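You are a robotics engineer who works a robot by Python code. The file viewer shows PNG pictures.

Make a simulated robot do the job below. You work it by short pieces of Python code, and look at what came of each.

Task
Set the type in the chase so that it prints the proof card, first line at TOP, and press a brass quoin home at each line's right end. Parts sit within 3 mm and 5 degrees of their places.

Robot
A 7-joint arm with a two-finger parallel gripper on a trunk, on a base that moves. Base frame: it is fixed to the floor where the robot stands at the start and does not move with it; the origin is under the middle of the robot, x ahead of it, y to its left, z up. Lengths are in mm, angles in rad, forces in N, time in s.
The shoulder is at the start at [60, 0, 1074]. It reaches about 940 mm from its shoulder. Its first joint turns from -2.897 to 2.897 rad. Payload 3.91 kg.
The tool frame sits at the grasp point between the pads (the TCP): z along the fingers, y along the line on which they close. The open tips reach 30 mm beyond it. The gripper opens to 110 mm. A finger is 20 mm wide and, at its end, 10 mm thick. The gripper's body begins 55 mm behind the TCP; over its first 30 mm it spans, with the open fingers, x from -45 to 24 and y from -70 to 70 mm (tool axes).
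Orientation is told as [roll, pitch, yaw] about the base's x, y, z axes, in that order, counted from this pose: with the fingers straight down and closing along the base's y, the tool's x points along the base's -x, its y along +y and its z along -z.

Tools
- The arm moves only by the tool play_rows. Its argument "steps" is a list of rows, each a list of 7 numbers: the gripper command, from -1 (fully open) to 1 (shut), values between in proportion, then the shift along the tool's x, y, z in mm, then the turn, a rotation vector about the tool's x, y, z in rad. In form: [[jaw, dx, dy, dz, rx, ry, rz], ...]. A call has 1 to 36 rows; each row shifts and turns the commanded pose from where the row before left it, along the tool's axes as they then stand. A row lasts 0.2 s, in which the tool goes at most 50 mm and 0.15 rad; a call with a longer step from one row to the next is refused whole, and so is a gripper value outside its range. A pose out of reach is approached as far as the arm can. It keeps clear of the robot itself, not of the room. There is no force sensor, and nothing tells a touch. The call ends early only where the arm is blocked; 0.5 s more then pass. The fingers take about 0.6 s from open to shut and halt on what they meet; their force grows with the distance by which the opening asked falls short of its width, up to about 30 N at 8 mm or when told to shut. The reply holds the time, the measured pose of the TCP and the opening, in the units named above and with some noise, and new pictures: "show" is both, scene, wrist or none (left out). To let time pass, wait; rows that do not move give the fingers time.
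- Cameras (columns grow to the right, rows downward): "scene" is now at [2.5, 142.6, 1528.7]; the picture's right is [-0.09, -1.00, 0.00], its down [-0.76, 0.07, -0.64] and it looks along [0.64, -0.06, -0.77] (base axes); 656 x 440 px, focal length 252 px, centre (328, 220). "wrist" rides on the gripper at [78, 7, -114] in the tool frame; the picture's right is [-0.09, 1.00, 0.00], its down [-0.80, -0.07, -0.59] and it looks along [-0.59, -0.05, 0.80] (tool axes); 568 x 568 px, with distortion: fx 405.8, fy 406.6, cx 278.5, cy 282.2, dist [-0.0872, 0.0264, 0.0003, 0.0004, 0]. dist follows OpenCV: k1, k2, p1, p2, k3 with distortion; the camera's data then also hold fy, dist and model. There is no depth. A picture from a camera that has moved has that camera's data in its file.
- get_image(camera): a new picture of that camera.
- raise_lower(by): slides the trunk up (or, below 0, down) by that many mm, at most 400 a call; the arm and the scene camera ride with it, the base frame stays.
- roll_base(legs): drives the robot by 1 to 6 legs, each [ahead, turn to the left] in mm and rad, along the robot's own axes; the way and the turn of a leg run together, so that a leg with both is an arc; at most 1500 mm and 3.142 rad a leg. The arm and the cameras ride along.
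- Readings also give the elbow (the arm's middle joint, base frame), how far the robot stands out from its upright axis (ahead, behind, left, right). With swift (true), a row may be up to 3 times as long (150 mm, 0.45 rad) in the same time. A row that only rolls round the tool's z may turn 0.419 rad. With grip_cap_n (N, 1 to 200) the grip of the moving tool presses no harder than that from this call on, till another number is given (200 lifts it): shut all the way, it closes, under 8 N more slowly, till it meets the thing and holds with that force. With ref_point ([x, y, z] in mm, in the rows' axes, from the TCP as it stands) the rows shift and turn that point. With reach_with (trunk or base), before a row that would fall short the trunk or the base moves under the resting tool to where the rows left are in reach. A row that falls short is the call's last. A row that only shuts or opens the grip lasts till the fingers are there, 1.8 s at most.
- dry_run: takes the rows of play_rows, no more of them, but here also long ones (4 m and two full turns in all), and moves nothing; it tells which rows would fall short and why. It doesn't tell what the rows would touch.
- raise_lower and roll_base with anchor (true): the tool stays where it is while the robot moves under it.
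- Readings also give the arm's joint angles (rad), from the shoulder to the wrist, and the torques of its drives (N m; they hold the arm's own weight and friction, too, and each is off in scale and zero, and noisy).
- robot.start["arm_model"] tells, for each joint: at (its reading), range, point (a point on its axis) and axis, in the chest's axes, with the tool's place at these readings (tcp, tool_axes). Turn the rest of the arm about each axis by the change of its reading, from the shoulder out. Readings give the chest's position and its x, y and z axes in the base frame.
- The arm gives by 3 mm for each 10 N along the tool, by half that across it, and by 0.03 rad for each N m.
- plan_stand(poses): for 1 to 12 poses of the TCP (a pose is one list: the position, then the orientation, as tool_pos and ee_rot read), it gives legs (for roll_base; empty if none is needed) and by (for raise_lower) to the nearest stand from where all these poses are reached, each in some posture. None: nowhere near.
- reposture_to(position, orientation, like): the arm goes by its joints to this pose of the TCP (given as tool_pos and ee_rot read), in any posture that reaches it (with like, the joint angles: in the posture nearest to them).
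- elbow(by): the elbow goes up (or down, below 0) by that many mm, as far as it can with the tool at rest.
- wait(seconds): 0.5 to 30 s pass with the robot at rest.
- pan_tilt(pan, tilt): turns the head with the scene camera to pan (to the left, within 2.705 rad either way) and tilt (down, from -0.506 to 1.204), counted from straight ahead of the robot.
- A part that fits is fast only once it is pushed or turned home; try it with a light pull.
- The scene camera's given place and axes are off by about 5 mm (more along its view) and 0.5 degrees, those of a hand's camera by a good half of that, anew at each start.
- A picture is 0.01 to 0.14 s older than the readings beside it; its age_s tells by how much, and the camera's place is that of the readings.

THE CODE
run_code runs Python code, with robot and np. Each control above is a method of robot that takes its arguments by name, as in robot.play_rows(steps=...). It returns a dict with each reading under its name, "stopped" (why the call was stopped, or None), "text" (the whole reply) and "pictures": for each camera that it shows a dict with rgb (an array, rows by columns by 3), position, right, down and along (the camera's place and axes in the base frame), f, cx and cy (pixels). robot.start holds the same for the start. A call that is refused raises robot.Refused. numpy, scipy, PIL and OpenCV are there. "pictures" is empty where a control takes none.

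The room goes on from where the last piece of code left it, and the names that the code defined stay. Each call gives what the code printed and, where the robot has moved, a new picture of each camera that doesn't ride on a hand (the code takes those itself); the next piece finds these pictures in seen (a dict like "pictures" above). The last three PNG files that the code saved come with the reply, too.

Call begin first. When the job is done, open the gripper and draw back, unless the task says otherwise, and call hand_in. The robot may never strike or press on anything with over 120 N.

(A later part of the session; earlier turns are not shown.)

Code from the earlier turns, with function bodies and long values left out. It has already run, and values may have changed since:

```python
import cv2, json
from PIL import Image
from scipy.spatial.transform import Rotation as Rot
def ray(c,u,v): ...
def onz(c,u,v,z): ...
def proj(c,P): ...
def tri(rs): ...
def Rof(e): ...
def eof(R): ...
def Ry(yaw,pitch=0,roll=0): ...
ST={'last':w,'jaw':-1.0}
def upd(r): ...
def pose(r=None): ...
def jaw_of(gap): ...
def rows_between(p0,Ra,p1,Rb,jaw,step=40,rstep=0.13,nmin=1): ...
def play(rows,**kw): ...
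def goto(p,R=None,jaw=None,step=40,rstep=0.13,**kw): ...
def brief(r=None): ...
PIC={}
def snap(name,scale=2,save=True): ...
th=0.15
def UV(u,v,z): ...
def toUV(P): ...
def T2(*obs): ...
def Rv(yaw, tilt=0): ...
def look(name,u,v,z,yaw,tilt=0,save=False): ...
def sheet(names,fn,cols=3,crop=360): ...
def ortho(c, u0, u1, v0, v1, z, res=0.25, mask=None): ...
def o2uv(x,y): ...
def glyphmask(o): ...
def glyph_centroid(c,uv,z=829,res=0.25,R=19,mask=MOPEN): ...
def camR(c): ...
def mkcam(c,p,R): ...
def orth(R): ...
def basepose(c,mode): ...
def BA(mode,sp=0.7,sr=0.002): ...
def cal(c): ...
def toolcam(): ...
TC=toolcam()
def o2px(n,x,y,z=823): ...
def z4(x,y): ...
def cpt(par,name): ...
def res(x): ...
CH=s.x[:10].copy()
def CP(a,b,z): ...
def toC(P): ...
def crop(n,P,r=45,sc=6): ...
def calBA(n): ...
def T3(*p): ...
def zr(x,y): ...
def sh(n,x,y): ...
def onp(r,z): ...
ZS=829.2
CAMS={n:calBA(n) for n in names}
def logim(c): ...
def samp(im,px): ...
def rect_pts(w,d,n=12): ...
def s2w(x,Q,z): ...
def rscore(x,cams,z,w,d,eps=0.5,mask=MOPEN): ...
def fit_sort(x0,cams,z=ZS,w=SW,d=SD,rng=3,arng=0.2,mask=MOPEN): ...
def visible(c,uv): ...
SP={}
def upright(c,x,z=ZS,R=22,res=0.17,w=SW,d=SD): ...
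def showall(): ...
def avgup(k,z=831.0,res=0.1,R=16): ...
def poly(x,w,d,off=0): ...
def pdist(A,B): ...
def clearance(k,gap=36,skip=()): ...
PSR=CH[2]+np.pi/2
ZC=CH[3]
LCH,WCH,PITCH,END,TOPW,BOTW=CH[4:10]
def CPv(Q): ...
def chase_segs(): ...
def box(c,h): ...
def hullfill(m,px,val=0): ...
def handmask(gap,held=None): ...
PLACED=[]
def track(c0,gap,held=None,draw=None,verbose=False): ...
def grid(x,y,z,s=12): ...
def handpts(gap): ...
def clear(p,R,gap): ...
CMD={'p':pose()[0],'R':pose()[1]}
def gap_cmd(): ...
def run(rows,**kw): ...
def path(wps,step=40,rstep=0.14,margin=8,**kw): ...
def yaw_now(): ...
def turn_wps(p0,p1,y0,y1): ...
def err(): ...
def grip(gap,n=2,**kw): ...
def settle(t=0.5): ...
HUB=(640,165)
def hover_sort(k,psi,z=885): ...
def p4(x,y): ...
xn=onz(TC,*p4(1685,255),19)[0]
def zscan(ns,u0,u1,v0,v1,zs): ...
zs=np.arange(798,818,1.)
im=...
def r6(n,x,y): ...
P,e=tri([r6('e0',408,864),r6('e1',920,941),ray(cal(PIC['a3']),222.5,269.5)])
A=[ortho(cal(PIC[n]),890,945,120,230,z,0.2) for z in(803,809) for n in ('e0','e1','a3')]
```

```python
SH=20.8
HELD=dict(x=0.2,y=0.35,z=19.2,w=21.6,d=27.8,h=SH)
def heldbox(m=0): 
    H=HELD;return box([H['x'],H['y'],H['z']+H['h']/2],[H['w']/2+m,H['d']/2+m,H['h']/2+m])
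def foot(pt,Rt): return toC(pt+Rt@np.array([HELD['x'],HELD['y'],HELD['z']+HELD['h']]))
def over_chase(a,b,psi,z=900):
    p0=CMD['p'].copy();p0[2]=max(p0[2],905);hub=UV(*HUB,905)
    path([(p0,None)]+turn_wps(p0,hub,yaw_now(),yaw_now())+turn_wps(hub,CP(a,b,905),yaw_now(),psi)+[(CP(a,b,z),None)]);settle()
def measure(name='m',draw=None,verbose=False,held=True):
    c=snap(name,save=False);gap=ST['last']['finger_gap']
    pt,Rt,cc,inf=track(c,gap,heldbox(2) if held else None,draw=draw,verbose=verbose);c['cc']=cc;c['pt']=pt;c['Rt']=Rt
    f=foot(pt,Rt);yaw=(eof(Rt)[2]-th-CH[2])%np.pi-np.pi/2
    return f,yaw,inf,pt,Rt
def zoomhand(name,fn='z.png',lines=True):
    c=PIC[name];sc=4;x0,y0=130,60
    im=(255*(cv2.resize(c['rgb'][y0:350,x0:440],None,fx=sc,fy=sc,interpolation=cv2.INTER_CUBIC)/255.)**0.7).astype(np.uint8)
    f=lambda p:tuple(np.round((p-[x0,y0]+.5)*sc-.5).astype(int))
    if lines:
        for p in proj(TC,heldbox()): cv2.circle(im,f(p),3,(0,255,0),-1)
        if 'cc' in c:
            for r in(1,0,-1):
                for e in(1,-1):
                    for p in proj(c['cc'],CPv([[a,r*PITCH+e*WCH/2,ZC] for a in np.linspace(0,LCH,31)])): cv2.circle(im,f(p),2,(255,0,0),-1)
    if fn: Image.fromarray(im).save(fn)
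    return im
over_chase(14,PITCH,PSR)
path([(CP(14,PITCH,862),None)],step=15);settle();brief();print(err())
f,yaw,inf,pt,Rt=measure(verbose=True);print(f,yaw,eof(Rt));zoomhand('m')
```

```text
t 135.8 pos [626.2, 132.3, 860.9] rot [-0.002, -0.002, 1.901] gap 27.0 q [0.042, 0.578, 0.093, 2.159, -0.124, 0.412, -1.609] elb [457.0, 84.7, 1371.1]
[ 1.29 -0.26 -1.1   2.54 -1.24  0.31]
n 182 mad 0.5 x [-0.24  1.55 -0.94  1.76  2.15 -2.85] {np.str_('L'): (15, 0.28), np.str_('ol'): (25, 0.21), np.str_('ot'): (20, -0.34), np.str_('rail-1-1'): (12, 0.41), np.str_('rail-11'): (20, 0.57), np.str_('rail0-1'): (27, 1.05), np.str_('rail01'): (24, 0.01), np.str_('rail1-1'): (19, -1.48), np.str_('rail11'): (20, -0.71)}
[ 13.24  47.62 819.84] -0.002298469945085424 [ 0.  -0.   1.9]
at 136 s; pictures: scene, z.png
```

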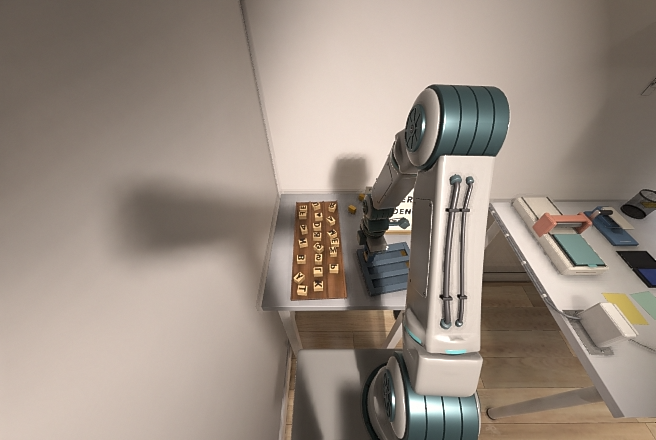

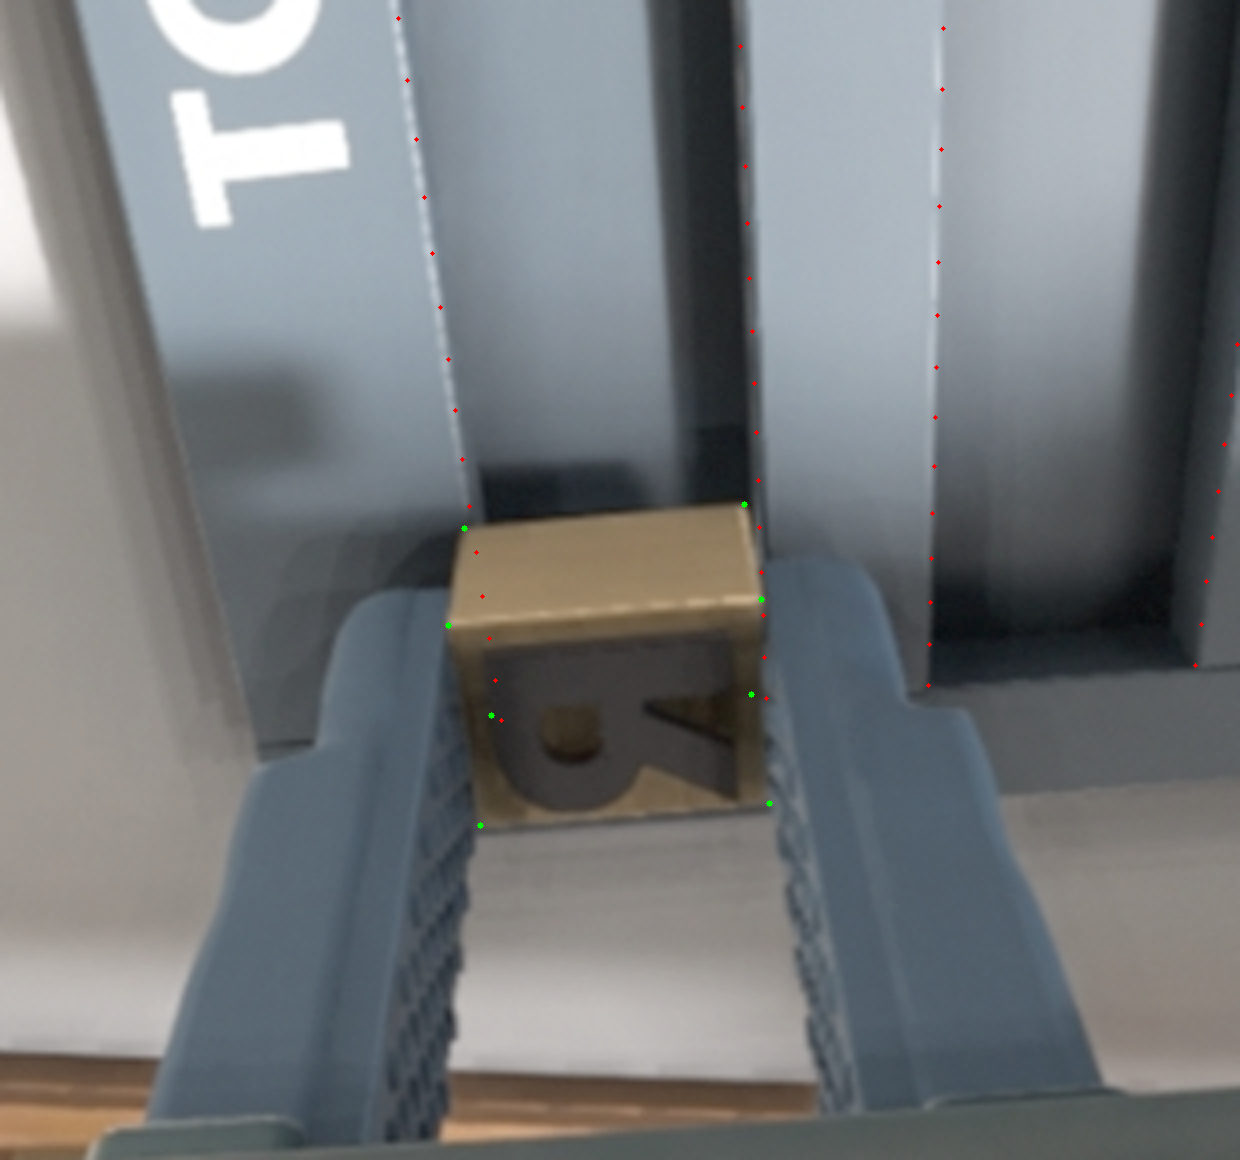

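```python
AX=CP(1,0,0)-CP(0,0,0);BX=CP(0,1,0)-CP(0,0,0);ZX=np.array([0,0,1.])
def nudge(da=0,db=0,dz=0,dyaw=0,n=1,st=0.5):
    p=CMD['p']+AX*da+BX*db+ZX*dz;R=Rot.from_euler('z',dyaw).as_matrix()@CMD['R']
    run(rows_between(CMD['p'],CMD['R'],p,R,ST['jaw'],nmin=n))
    if st: settle(st)
def rep(tag=''):
    f,yaw,inf,pt,Rt=measure()
    print(tag,'foot',f,'yaw %.1f mrad'%(yaw*1e3),'cmd foot',foot(CMD['p'],CMD['R']),'read z %.1f'%foot(*pose())[2],'gap',ST['last']['finger_gap'],'mad %.2f'%inf['mad'],'tq',ST['last']['joint torques'][1:4:2]);return f,yaw
for i in range(4):
    if abs(f[1]-PITCH)<0.3: break
    nudge(db=np.clip((PITCH-f[1])*0.8,-2,2));f,yaw=rep()
if abs(f[1]-PITCH)<0.5:
    nudge(dz=-2);f,yaw=rep()
    nudge(dz=-2.5);f,yaw=rep()
zoomhand('m');
```

```text
foot [ 13.1   46.72 819.82] yaw -3.2 mrad cmd foot [ 14.2   45.28 822.  ] read z 822.2 gap 27.0 mad 0.61 tq [-12.54, -2.0]
 foot [ 12.7  45.8 818.6] yaw -2.6 mrad cmd foot [ 14.2   45.28 820.  ] read z 820.5 gap 27.0 mad 0.50 tq [-12.65, -2.02]
 foot [ 13.53  45.82 816.25] yaw -1.9 mrad cmd foot [ 14.2   45.28 817.5 ] read z 817.1 gap 27.0 mad 0.52 tq [-12.51, -2.0]
at 139 s; pictures: scene, z.png
```

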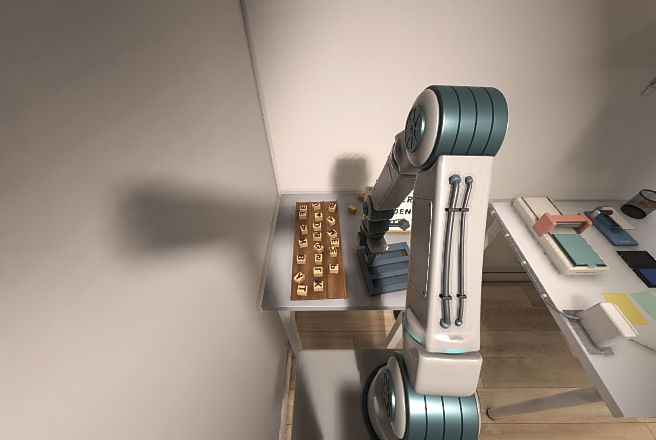

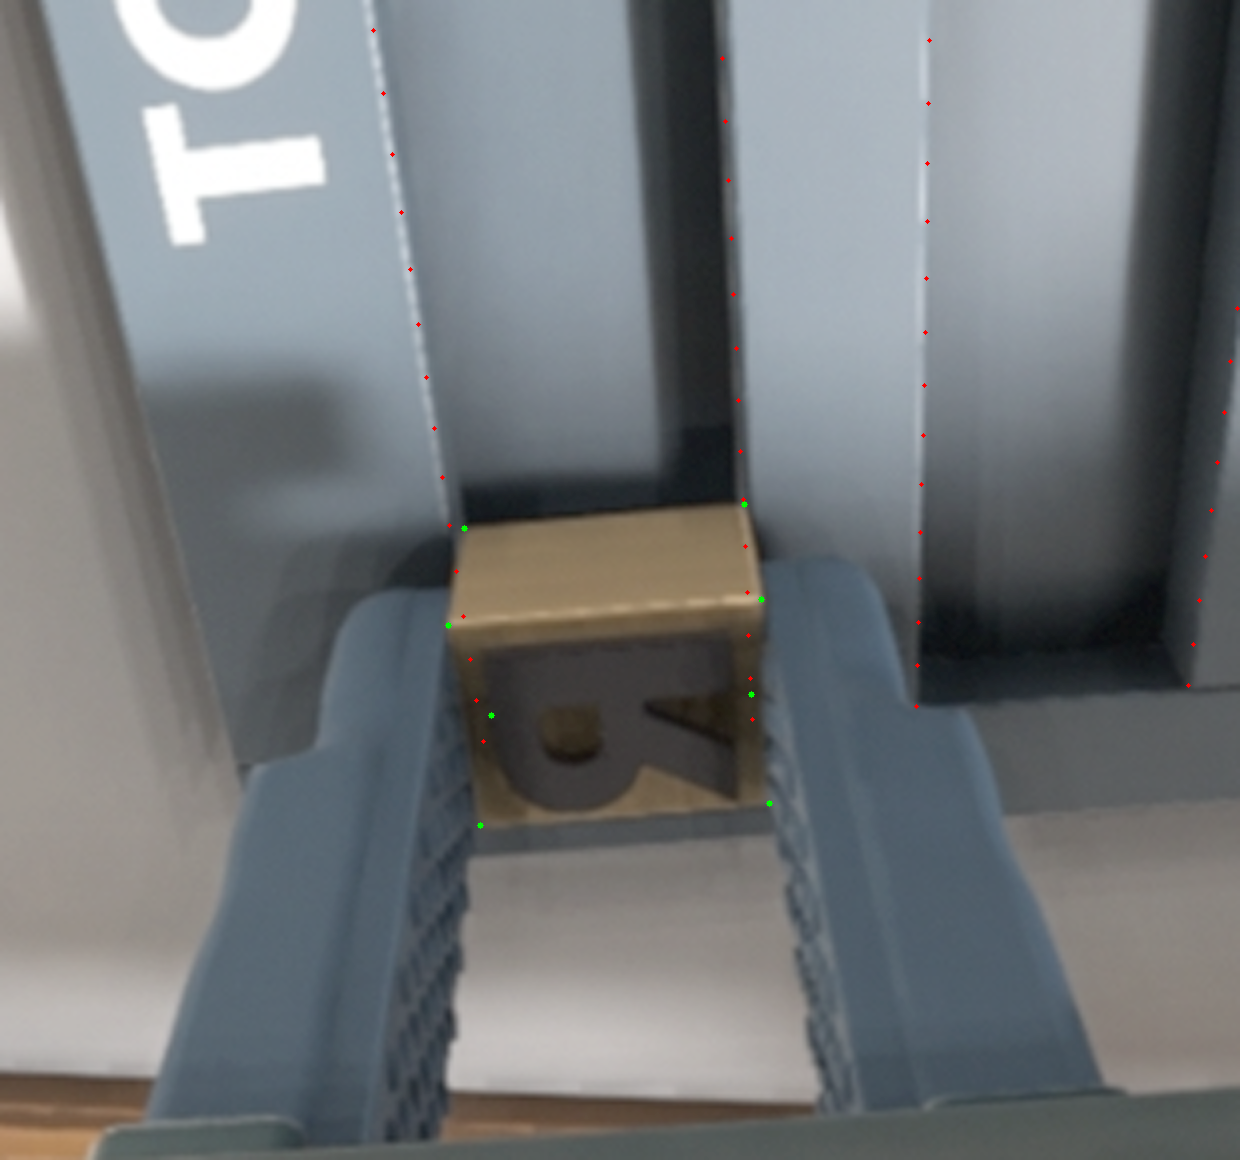

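```python
nudge(db=0.7,dz=-1.5);f,yaw=rep()
nudge(dz=-2);f,yaw=rep()
zoomhand('m');
```

```text
foot [ 13.63  45.89 814.22] yaw -2.7 mrad cmd foot [ 14.2   45.98 816.  ] read z 815.9 gap 27.0 mad 0.46 tq [-13.03, -1.95]
 foot [ 13.75  46.   812.17] yaw -3.3 mrad cmd foot [ 14.2   45.98 814.  ] read z 813.3 gap 27.0 mad 0.47 tq [-12.92, -1.83]
at 141 s; pictures: scene, z.png
```

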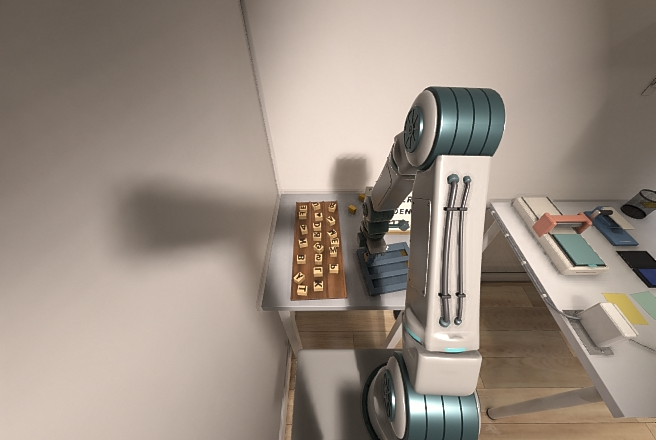

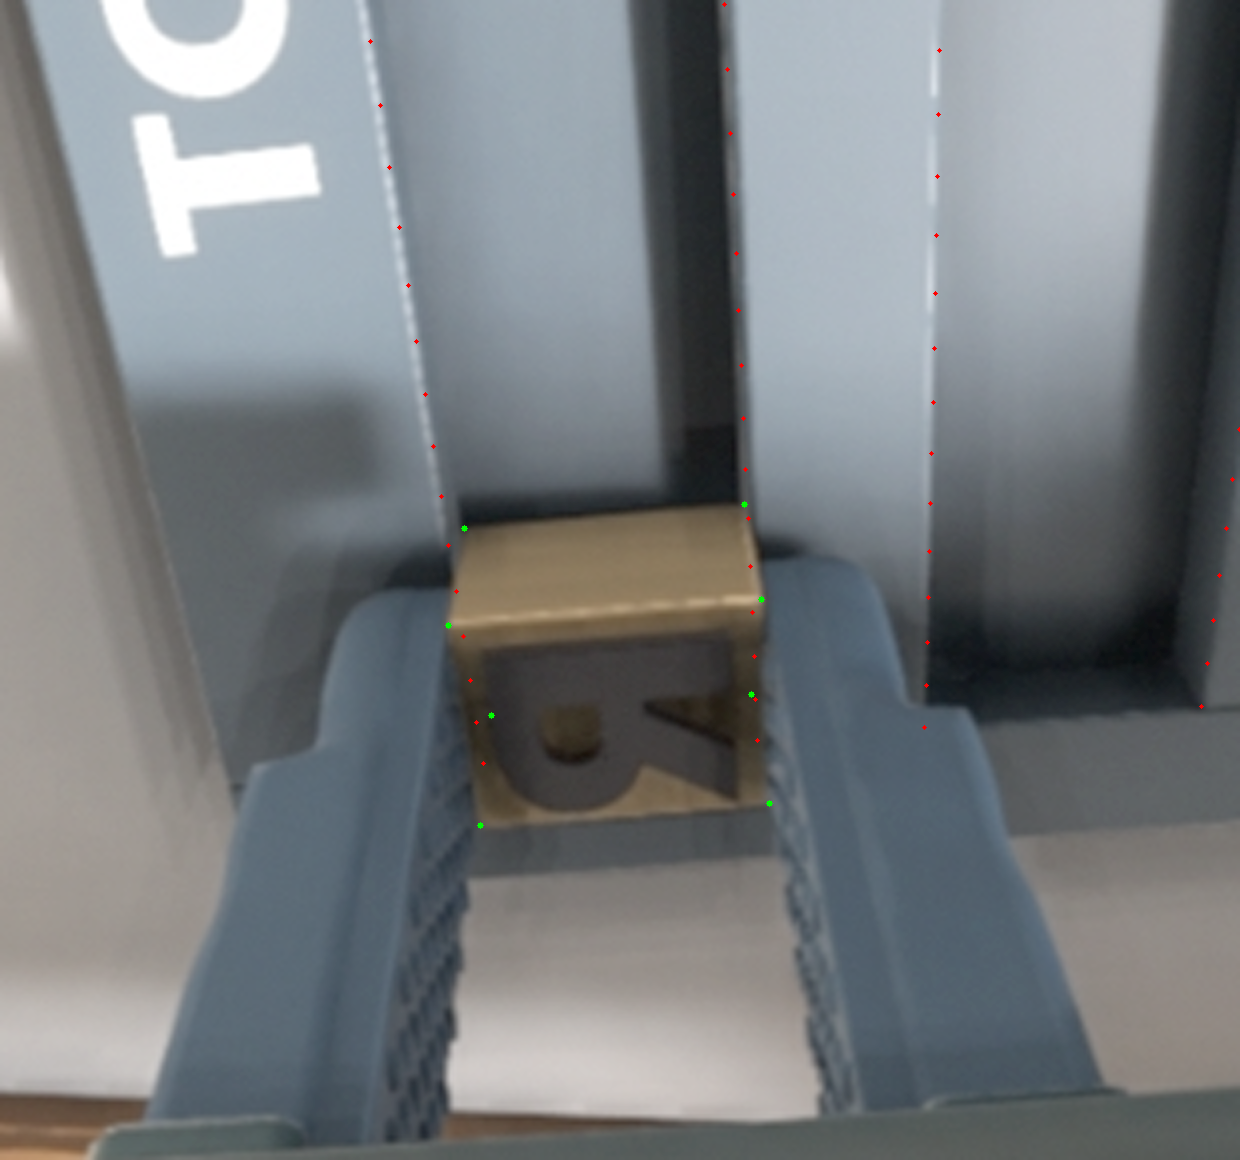

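```python
nudge(db=0.3,dz=-2.5);f,yaw=rep()
nudge(da=-1.5);f,yaw=rep()
nudge(da=-1.2);f,yaw=rep()
nudge(dz=-1.5);f,yaw=rep()
zoomhand('m');
```

```text
foot [ 13.9   46.78 810.3 ] yaw -2.9 mrad cmd foot [ 14.2   46.28 811.5 ] read z 811.2 gap 27.0 mad 0.41 tq [-12.97, -2.55]
 foot [ 12.88  46.72 809.98] yaw -3.2 mrad cmd foot [ 12.7   46.28 811.5 ] read z 811.1 gap 27.0 mad 0.51 tq [-12.99, -2.36]
 foot [ 11.66  46.81 810.17] yaw -3.5 mrad cmd foot [ 11.5   46.28 811.5 ] read z 810.9 gap 27.0 mad 0.41 tq [-12.9, -2.22]
 foot [ 11.45  46.76 808.89] yaw -3.0 mrad cmd foot [ 11.5   46.28 810.  ] read z 809.9 gap 27.0 mad 0.44 tq [-12.79, -2.06]
at 145 s; pictures: scene, z.png
```

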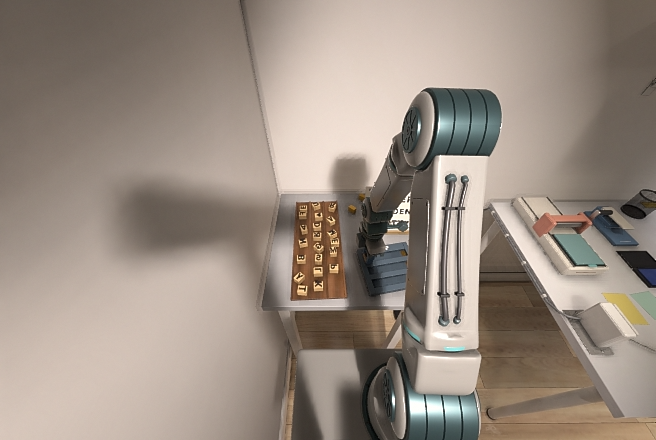

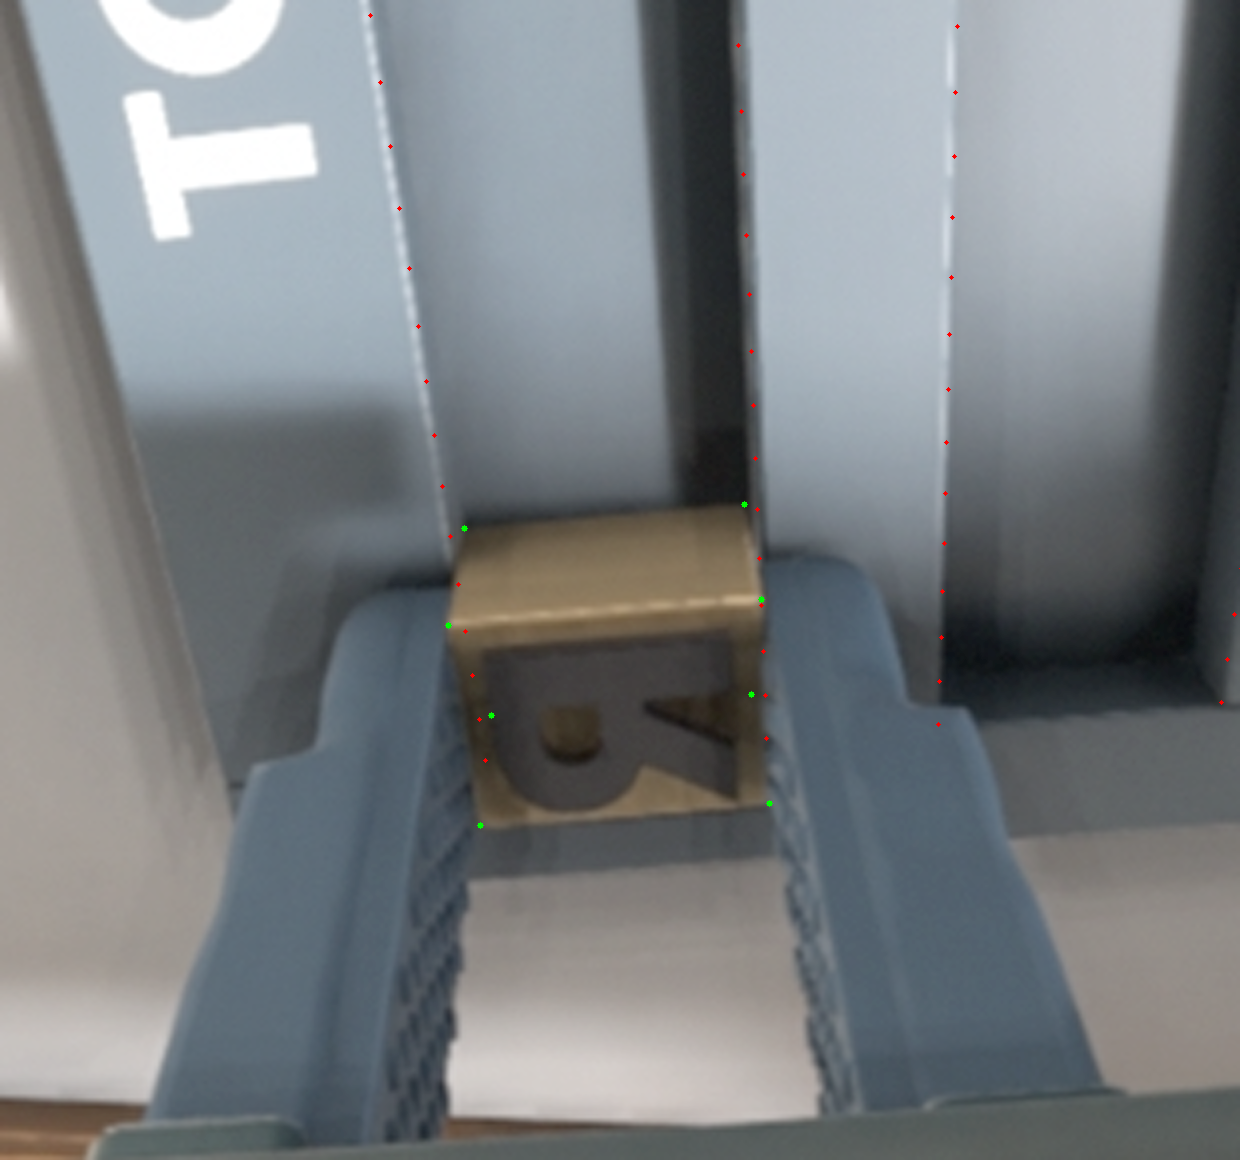

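```python
nudge(da=-0.7,dz=-1.0);f,yaw=rep()
z1=zoomhand('m',None)
grip(33,n=2);settle();f,yaw=rep('open')
z2=zoomhand('m',None)
Image.fromarray(np.hstack([z1[400:950,250:1000],z2[400:950,250:1000]])).save('z.png')
nudge(dz=30,n=3,st=0);nudge(da=-5,dz=15)
PLACED.append(['R3',11,PITCH,11])
f,yaw,inf,pt,Rt=measure(held=False);zoomhand('m','z2.png',lines=False);
```

```text
foot [ 11.3   46.78 808.03] yaw -3.4 mrad cmd foot [ 10.8   46.28 809.  ] read z 810.5 gap 27.0 mad 0.41 tq [-12.8, -2.06]
open foot [ 10.54  47.01 807.91] yaw -2.4 mrad cmd foot [ 10.8   46.28 809.  ] read z 809.8 gap 33.6 mad 0.48 tq [-12.63, -1.9]
at 149 s; pictures: scene, z.png, z2.png
```

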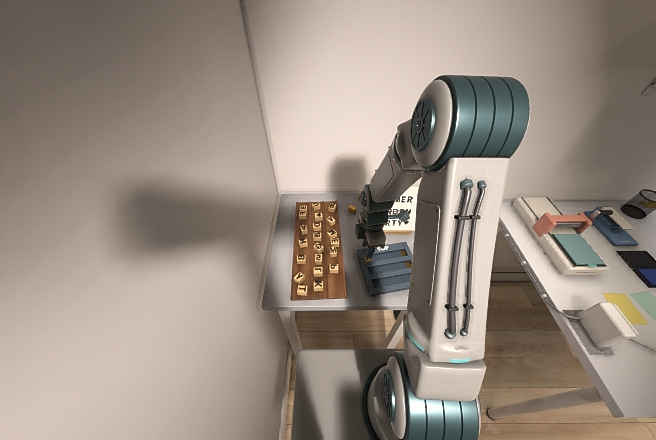

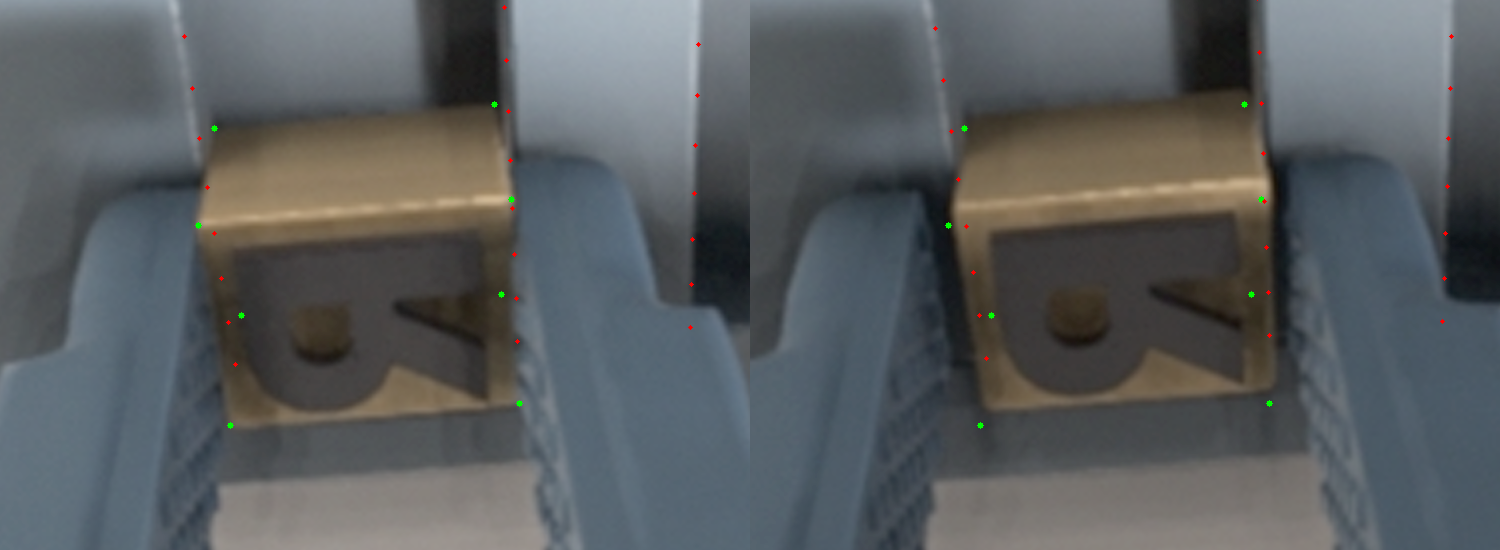

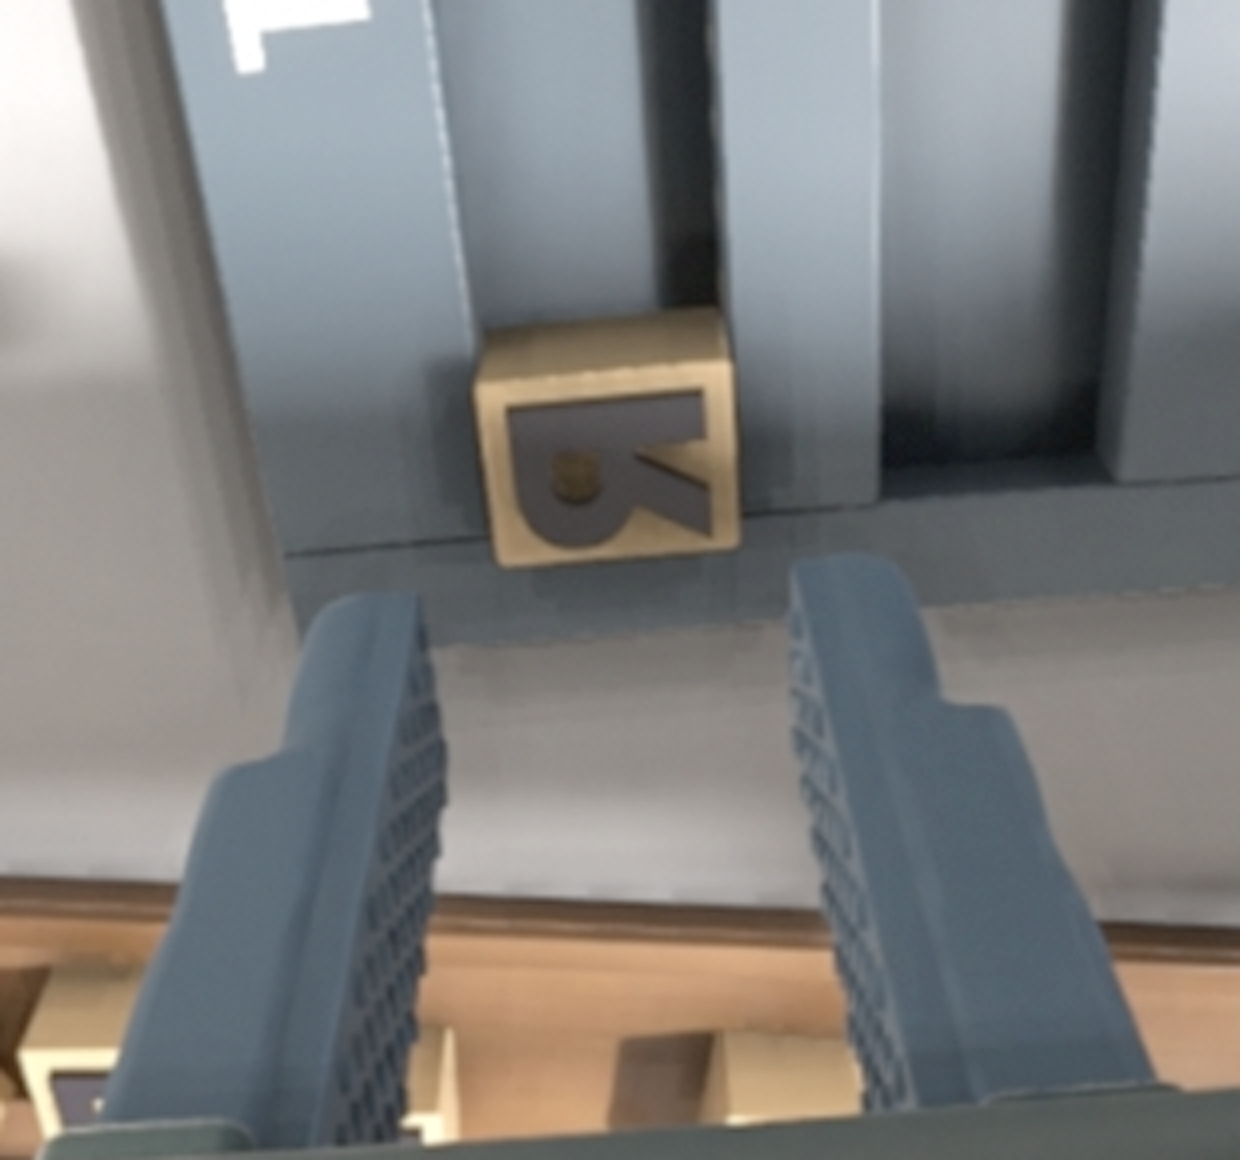

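```python
ZG=848.3;ZSC=827.2
def chroma(c):
    f=cv2.GaussianBlur(c['rgb'].astype(np.float32),(0,0),0.6);return (f[...,0]-f[...,2])/(f[...,0]+f[...,2]+20)
def sort_in_tool(k,name='p'):
    c=snap(name,save=False);cc=cal(c);gap=ST['last']['finger_gap']
    x,sc=fit_sort(SP[k],[cc],rng=1.5,arng=0,mask=np.full((568,568),255,np.uint8) if CMD['p'][2]<860 else handmask(gap))
    Rt=camR(cc)@camR(TC).T;pt=cc['position']-Rt@TC['position']
    return x,sc,Rt.T@(UV(*x[:2],ZS)-pt),pt,Rt
def pick(k,psi,gap=36):
    ST['jaw']=jaw_of(gap)
    SP[k][2]=SP[k][2]
    hover_sort(k,psi,878)
    x,sc,q,pt,Rt=sort_in_tool(k,'ph');print(k,'hover: map diff',(x-SP[k])*[1,1,57.3],'score %.1f'%sc,'in tool',q,'q',ST['last']['joint angles'],'elbow',toUV(np.array(ST['last']['elbow'])))
    assert np.abs(x-SP[k])[:2].max()<2.2 and sc>5
    d=UV(*x[:2],0)-pt;d[2]=0
    p=CMD['p']+d*0.7;p[2]=ZG+(CMD['p'][2]-pt[2])*0.5
    path([(p,None)],step=12);settle()
    for i in range(3):
        pt=cal(snap('p',save=False));Rt=camR(pt)@camR(TC).T;pt=pt['position']-Rt@TC['position']
        q=Rt.T@(UV(*x[:2],ZS)-pt)
        if abs(q[0])<0.9 and abs(q[1])<1.5 and abs(pt[2]-ZG)<1.0: break
        path([(CMD['p']+0.8*(UV(*x[:2],ZG)-pt),None)]);settle()
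    grip(0,n=3,grip_cap_n=15)
    c=cal(snap('pg',save=False));Rt2=camR(c)@camR(TC).T;pt2=c['position']-Rt2@TC['position']
    zz=(pt[2]+pt2[2])/2-ZS
    HELD.update(x=q[0],y=0.35,z=zz,w=21.6,d=27.8,h=SH);HELD['name']=k
    g=ST['last']['finger_gap'];print('grasp: in tool',q,'z %.1f'%zz,'gap',g)
    assert 25.5<g<29
    p=CMD['p'].copy();p[2]=905;path([(p,None)],step=20)
def edge_x(name,z=None):
    # near bottom edge of the held part, against the chase: implied x
    c=PIC[name];ch=chroma(c);H=HELD;z=H['z']+H['h'] if z is None else z
    xs=np.arange(-4,4.01,.1);ys=np.linspace(-9,9,13)
    pr=np.array([samp(ch,proj(TC,np.c_[np.full(13,H['x']+H['w']/2+d),ys,np.full(13,z)])).mean() for d in xs])
    g=pr[:-6]-pr[6:];i=g.argmax();return xs[3:-3][i],g[i]
def place(a,row,side,xoff=2.5):
    b=(1-row)*PITCH;psi=CH[2]+side*np.pi/2
    R=Rv(psi);off=R@np.array([HELD['x'],HELD['y'],HELD['z']+HELD['h']])
    p0=CMD['p'].copy();hub=UV(*HUB,905);tg=CP(a+xoff,b,0)-off;y0=yaw_now();ym=y0+(psi-y0)*0.7 if abs(psi-y0)<1 else y0
    t1=tg+[0,0,0];t1[2]=905
    path([(hub,None)]+turn_wps(hub,hub,y0,y0+(psi-y0)*0.6)+turn_wps(hub,t1,y0+(psi-y0)*0.6,psi)+[(CP(a+xoff,b,834)-off,None)]);settle()
    f,yaw,inf,pt,Rt=measure();dx,g=edge_x('m');print('in-hand edge dx %.2f (%.2f)'%(dx,g))
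    assert abs(dx)<2.5 and g>0.05
    HELD['x']+=dx+DX0
    f=foot(pt,Rt);print('hover',f,'yaw %.1f'%(yaw*1e3),'mad %.2f'%inf['mad'])
    nudge(da=(a+xoff-f[0])*.8,db=(b-f[1])*.7,dz=819.5-f[2],dyaw=-yaw*0.8,n=2)
    return insert(a,row,xoff)
def short(tag):
    f,yaw,inf,pt,Rt=measure();dx,g=edge_x('m');dx+=DX0
    print('  ',tag,f,'yaw %.1f'%(yaw*1e3),'cmd',foot(CMD['p'],CMD['R']),'slip %.1f'%dx,'mad %.2f'%inf['mad']);return f,dx
def insert(a,row,xoff=2.5):
    b=(1-row)*PITCH
    for attempt in range(3):
        f,dx=short('above')
        for i in range(5):
            if abs(f[1]-b)<0.45 and f[0]>a+xoff-1.2: break
            nudge(db=np.clip((b-f[1])*0.8,-2,2),da=(a+xoff-f[0])*0.5);f,dx=short('align')
        z0=f[2];nudge(dz=813.5-z0);f,dx=short('enter')
        if f[2]<814.8 and abs(dx)<0.6: break
        print('   not in, retry');nudge(dz=z0-813.5)
        if abs(dx)>=0.6: return False
    else: return False
    nudge(dz=808.5-f[2],db=(b-f[1])*0.5);f,dx=short('down')
    if f[2]>810 or abs(dx)>0.8: return False
    nudge(da=a-f[0],n=2);f,dx=short('slide')
    if f[0]>a+0.5: nudge(da=-min(f[0]-a,0.7));f,dx=short('slide')
    return True
def release(a,row):
    grip(33,n=2);nudge(dz=30,n=3,st=0);nudge(da=0,dz=10)
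    PLACED.append([HELD['name'],a,(1-row)*PITCH,11]);return inspect([PLACED[-1]])
def inspect(items,fn='z.png'):
    f,yaw,inf,pt,Rt=measure(held=False);c=PIC['m'];out=[]
    for it in items:
        uv=toUV(CP(it[1],it[2],0))[:2]
        x,sc=fit_sort(np.r_[uv,CH[2]],[c['cc']],z=ZSC,rng=1.5,arng=0,mask=handmask(ST['last']['finger_gap']))
        q=toC(UV(*x[:2],0));print('placed',it[0],q[:2],'ang %.1f'%np.degrees(x[2]-CH[2]),'score %.1f'%sc);out.append(q)
    if fn: Image.fromarray(chaseview(c['cc'])).save(fn)
    return out
def chaseview(cc,z=ZSC,res=0.2):
    aa,bb=np.meshgrid(np.arange(-20,170,res),np.arange(92,-82,-res))
    px=proj(cc,CPv(np.c_[aa.ravel(),bb.ravel(),np.full(aa.size,z)])).reshape(*aa.shape,2).astype(np.float32)
    return (255*(cv2.remap(cc['rgb'],px[...,0],px[...,1],cv2.INTER_CUBIC)/255.)**.7).astype(np.uint8)
inspect(PLACED,None)
PIC['mm']=PIC['m']
DX0=0
print('edge check on first sort',edge_x('g2'))
pick('E2',SP['E2'][2]+np.pi/2)
settle();snap('m',save=False);zoomhand('m');print(HELD)
```

```text
placed R3 [11.21 46.39] ang 0.1 score 22.2
edge check on first sort (np.float64(1.0000000000000044), np.float32(0.03942597))
E2 hover: map diff [0.62 0.22 0.22] score 18.0 in tool [ 2.71  0.93 48.01] q [0.105, 0.712, 0.469, 1.895, -0.503, 0.651, -2.585] elbow [ 499.89   12.54 1340.5 ]
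grasp: in tool [ 0.13 -0.78 18.54] z 18.4 gap 27.1
{'x': np.float64(0.12739998327027527), 'y': 0.35, 'z': np.float64(18.38826383242963), 'w': 21.6, 'd': 27.8, 'h': 20.8, 'name': 'E2'}
at 159 s; pictures: scene, z.png
```

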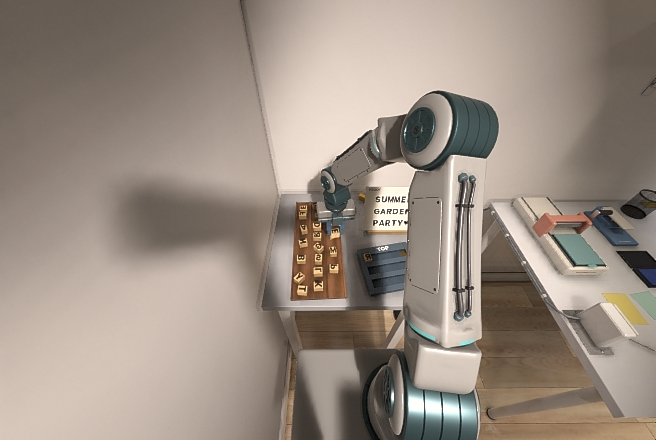

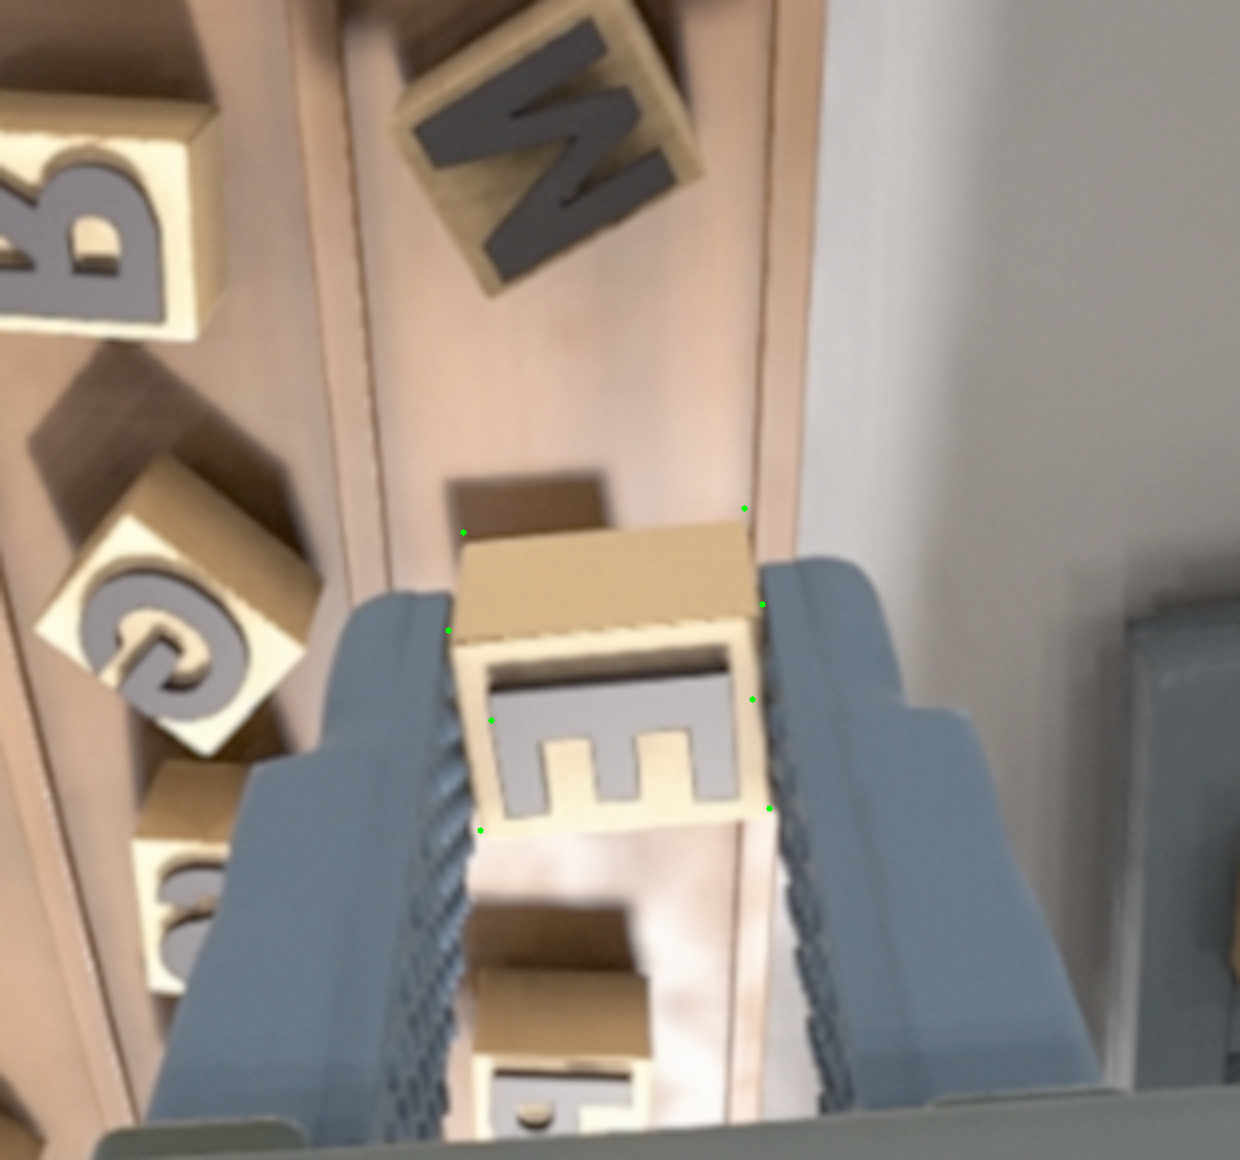

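```python
ok=place(11.2+22.0,0,1);print(ok)
zoomhand('m','z2.png');
```

```text
in-hand edge dx 0.10 (0.12)
hover [ 35.57  48.19 832.35] yaw 2.9 mad 0.37
   above [ 35.31  46.97 819.89] yaw 2.0 cmd [ 35.9   45.34 821.15] slip 0.1 mad 0.46
   align [ 35.55  46.69 819.34] yaw 1.8 cmd [ 36.1   44.98 821.15] slip 0.1 mad 0.50
   enter [ 36.59  45.92 814.01] yaw 0.1 cmd [ 36.1   44.98 815.31] slip 0.1 mad 0.39
   down [ 36.42  45.9  809.04] yaw -1.1 cmd [ 36.1   45.28 809.79] slip 0.0 mad 0.46
   slide [ 34.6   45.88 808.93] yaw -1.9 cmd [ 32.88  45.28 809.79] slip -0.1 mad 0.40
   slide [ 34.57  45.89 808.93] yaw -1.9 cmd [ 32.18  45.28 809.79] slip -0.1 mad 0.52
True
at 169 s; pictures: scene, z2.png
```

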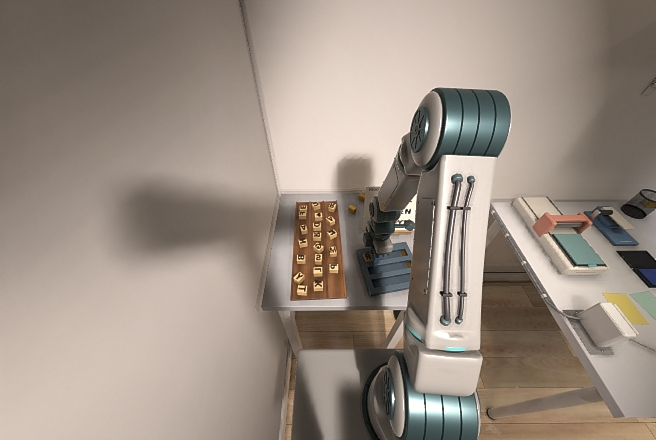

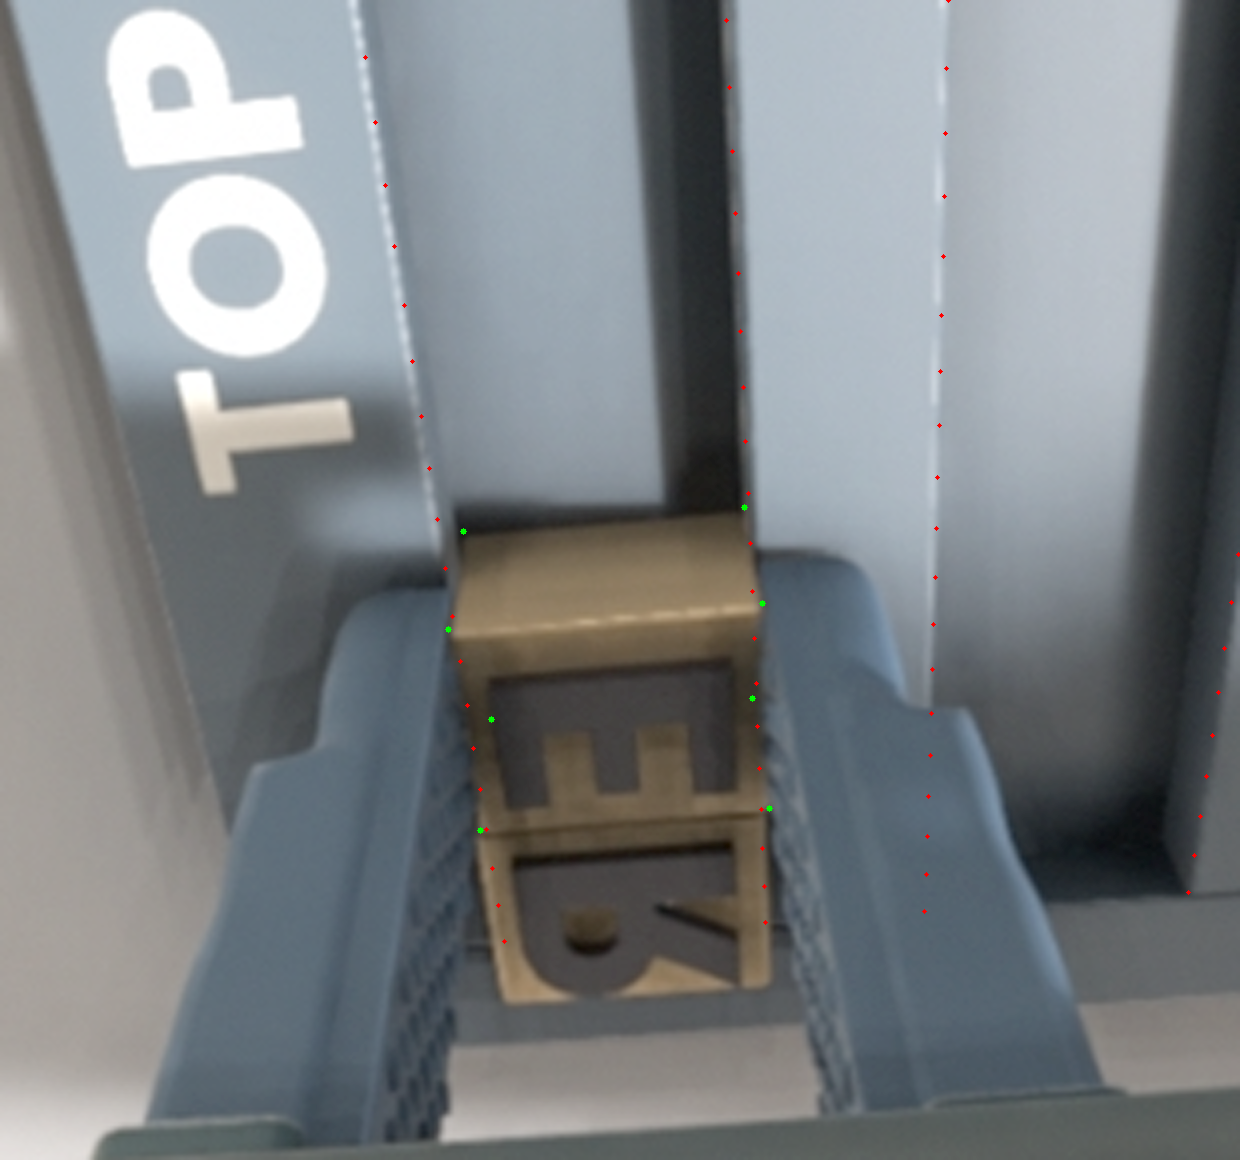

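```python
nudge(da=1.5,dz=-0.7,db=0.4)
release(33.4,0);inspect(PLACED)
```

```text
placed E2 [33.42 46.08] ang -1.5 score 19.9
placed R3 [10.44 46.33] ang -0.3 score 15.9
placed E2 [33.42 46.07] ang -1.5 score 19.9
at 173 s; pictures: scene, z.png
```

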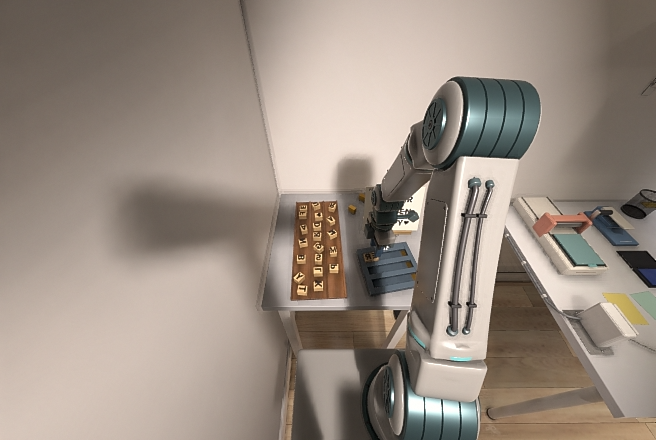

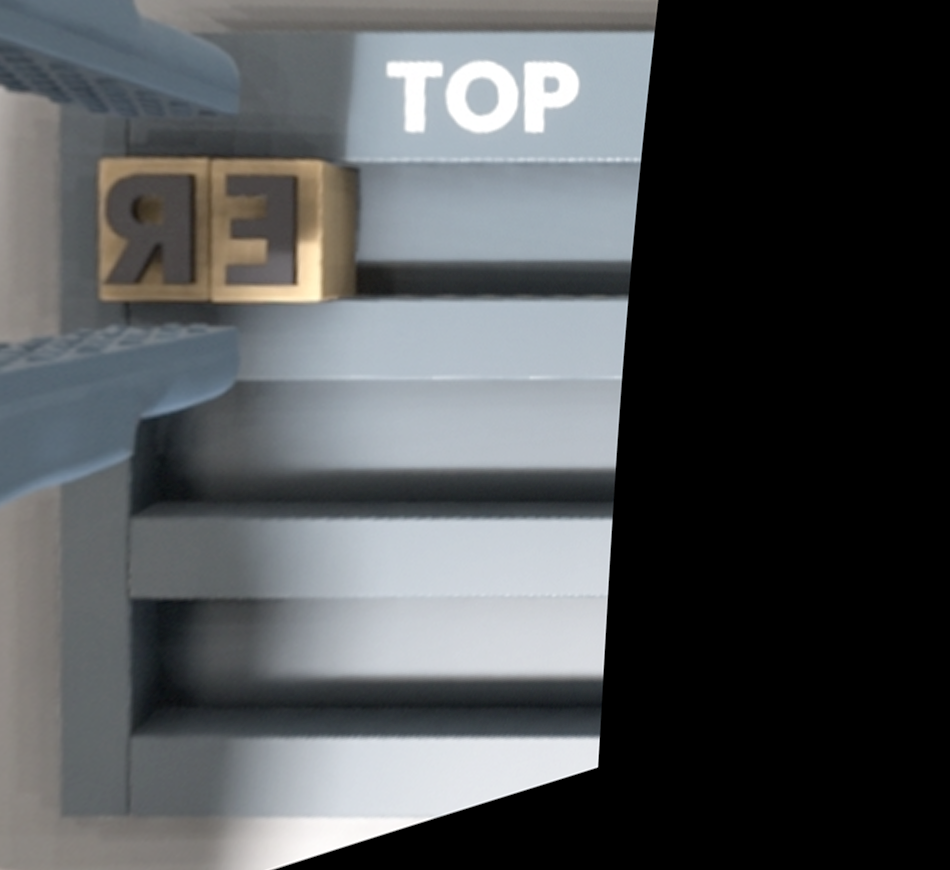

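```python
DX0=-0.8;SW,SD=22.2,28.1
import inspect as _i
def AI(i): return 11.1+22.33*i
_pick=pick
def pick(k,psi,gap=36):
    _pick(k,psi,gap);HELD['w']=22.3;HELD['d']=28.1
def insert(a,row,xoff=2.5):
    b=(1-row)*PITCH
    for attempt in range(3):
        f,dx=short('above')
        for i in range(5):
            if -0.35<f[1]-b<0.55 and f[0]>a+xoff-1.2: break
            nudge(db=np.clip((b+.1-f[1])*0.8,-2,2),da=(a+xoff-f[0])*0.5);f,dx=short('align')
        z0=f[2];nudge(dz=813.5-z0);f,dx=short('enter')
        if f[2]<814.8 and abs(dx)<0.6: break
        print('   not in, retry');nudge(dz=z0-813.5)
        if abs(dx)>=0.6: return False
    else: return False
    nudge(dz=808.3-f[2],db=(b-f[1])*0.5);f,dx=short('down')
    if f[2]>810 or abs(dx)>0.8: return False
    nudge(da=a-0.6-f[0],n=2);f,dx=short('slide')
    if f[0]>a+0.5: nudge(da=-0.7);f,dx=short('slide')
    return True
def do(k,i,row,side=1,wrap=0,gap=36):
    psi=SP[k][2]+side*np.pi/2+wrap*2*np.pi
    pick(k,psi,gap)
    if not place(AI(i),row,side):
        zoomhand('m','z2.png');raise RuntimeError('not placed')
    return release(AI(i),row)
do('M1',2,0,1,-1);
```

```text
M1 hover: map diff [-1.39 -2.12  0.49] score 12.6 in tool [-3.19  0.05 47.7 ] q [-0.853, 0.951, -0.881, 1.731, 0.911, 0.927, 2.176] elbow [ 461.48  248.93 1276.6 ]
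grasp: in tool [-0.45  0.7  18.83] z 18.7 gap 27.4
in-hand edge dx 2.40 (0.10)
hover [ 57.63  45.83 831.62] yaw -5.7 mad 0.32
   above [ 59.    46.95 819.92] yaw 2.2 cmd [ 60.37  47.   821.88] slip 0.0 mad 0.43
   enter [ 59.35  46.61 813.88] yaw 0.2 cmd [ 60.37  47.   815.46] slip 0.0 mad 0.53
   down [ 59.68  46.67 807.62] yaw 1.1 cmd [ 60.37  46.95 809.88] slip -0.2 mad 0.48
   slide [ 55.49  46.71 807.98] yaw -1.5 cmd [ 55.85  46.95 809.88] slip -0.2 mad 0.60
placed M1 [56.24 46.62] ang -1.0 score 19.2
at 202 s; pictures: scene, z.png
```

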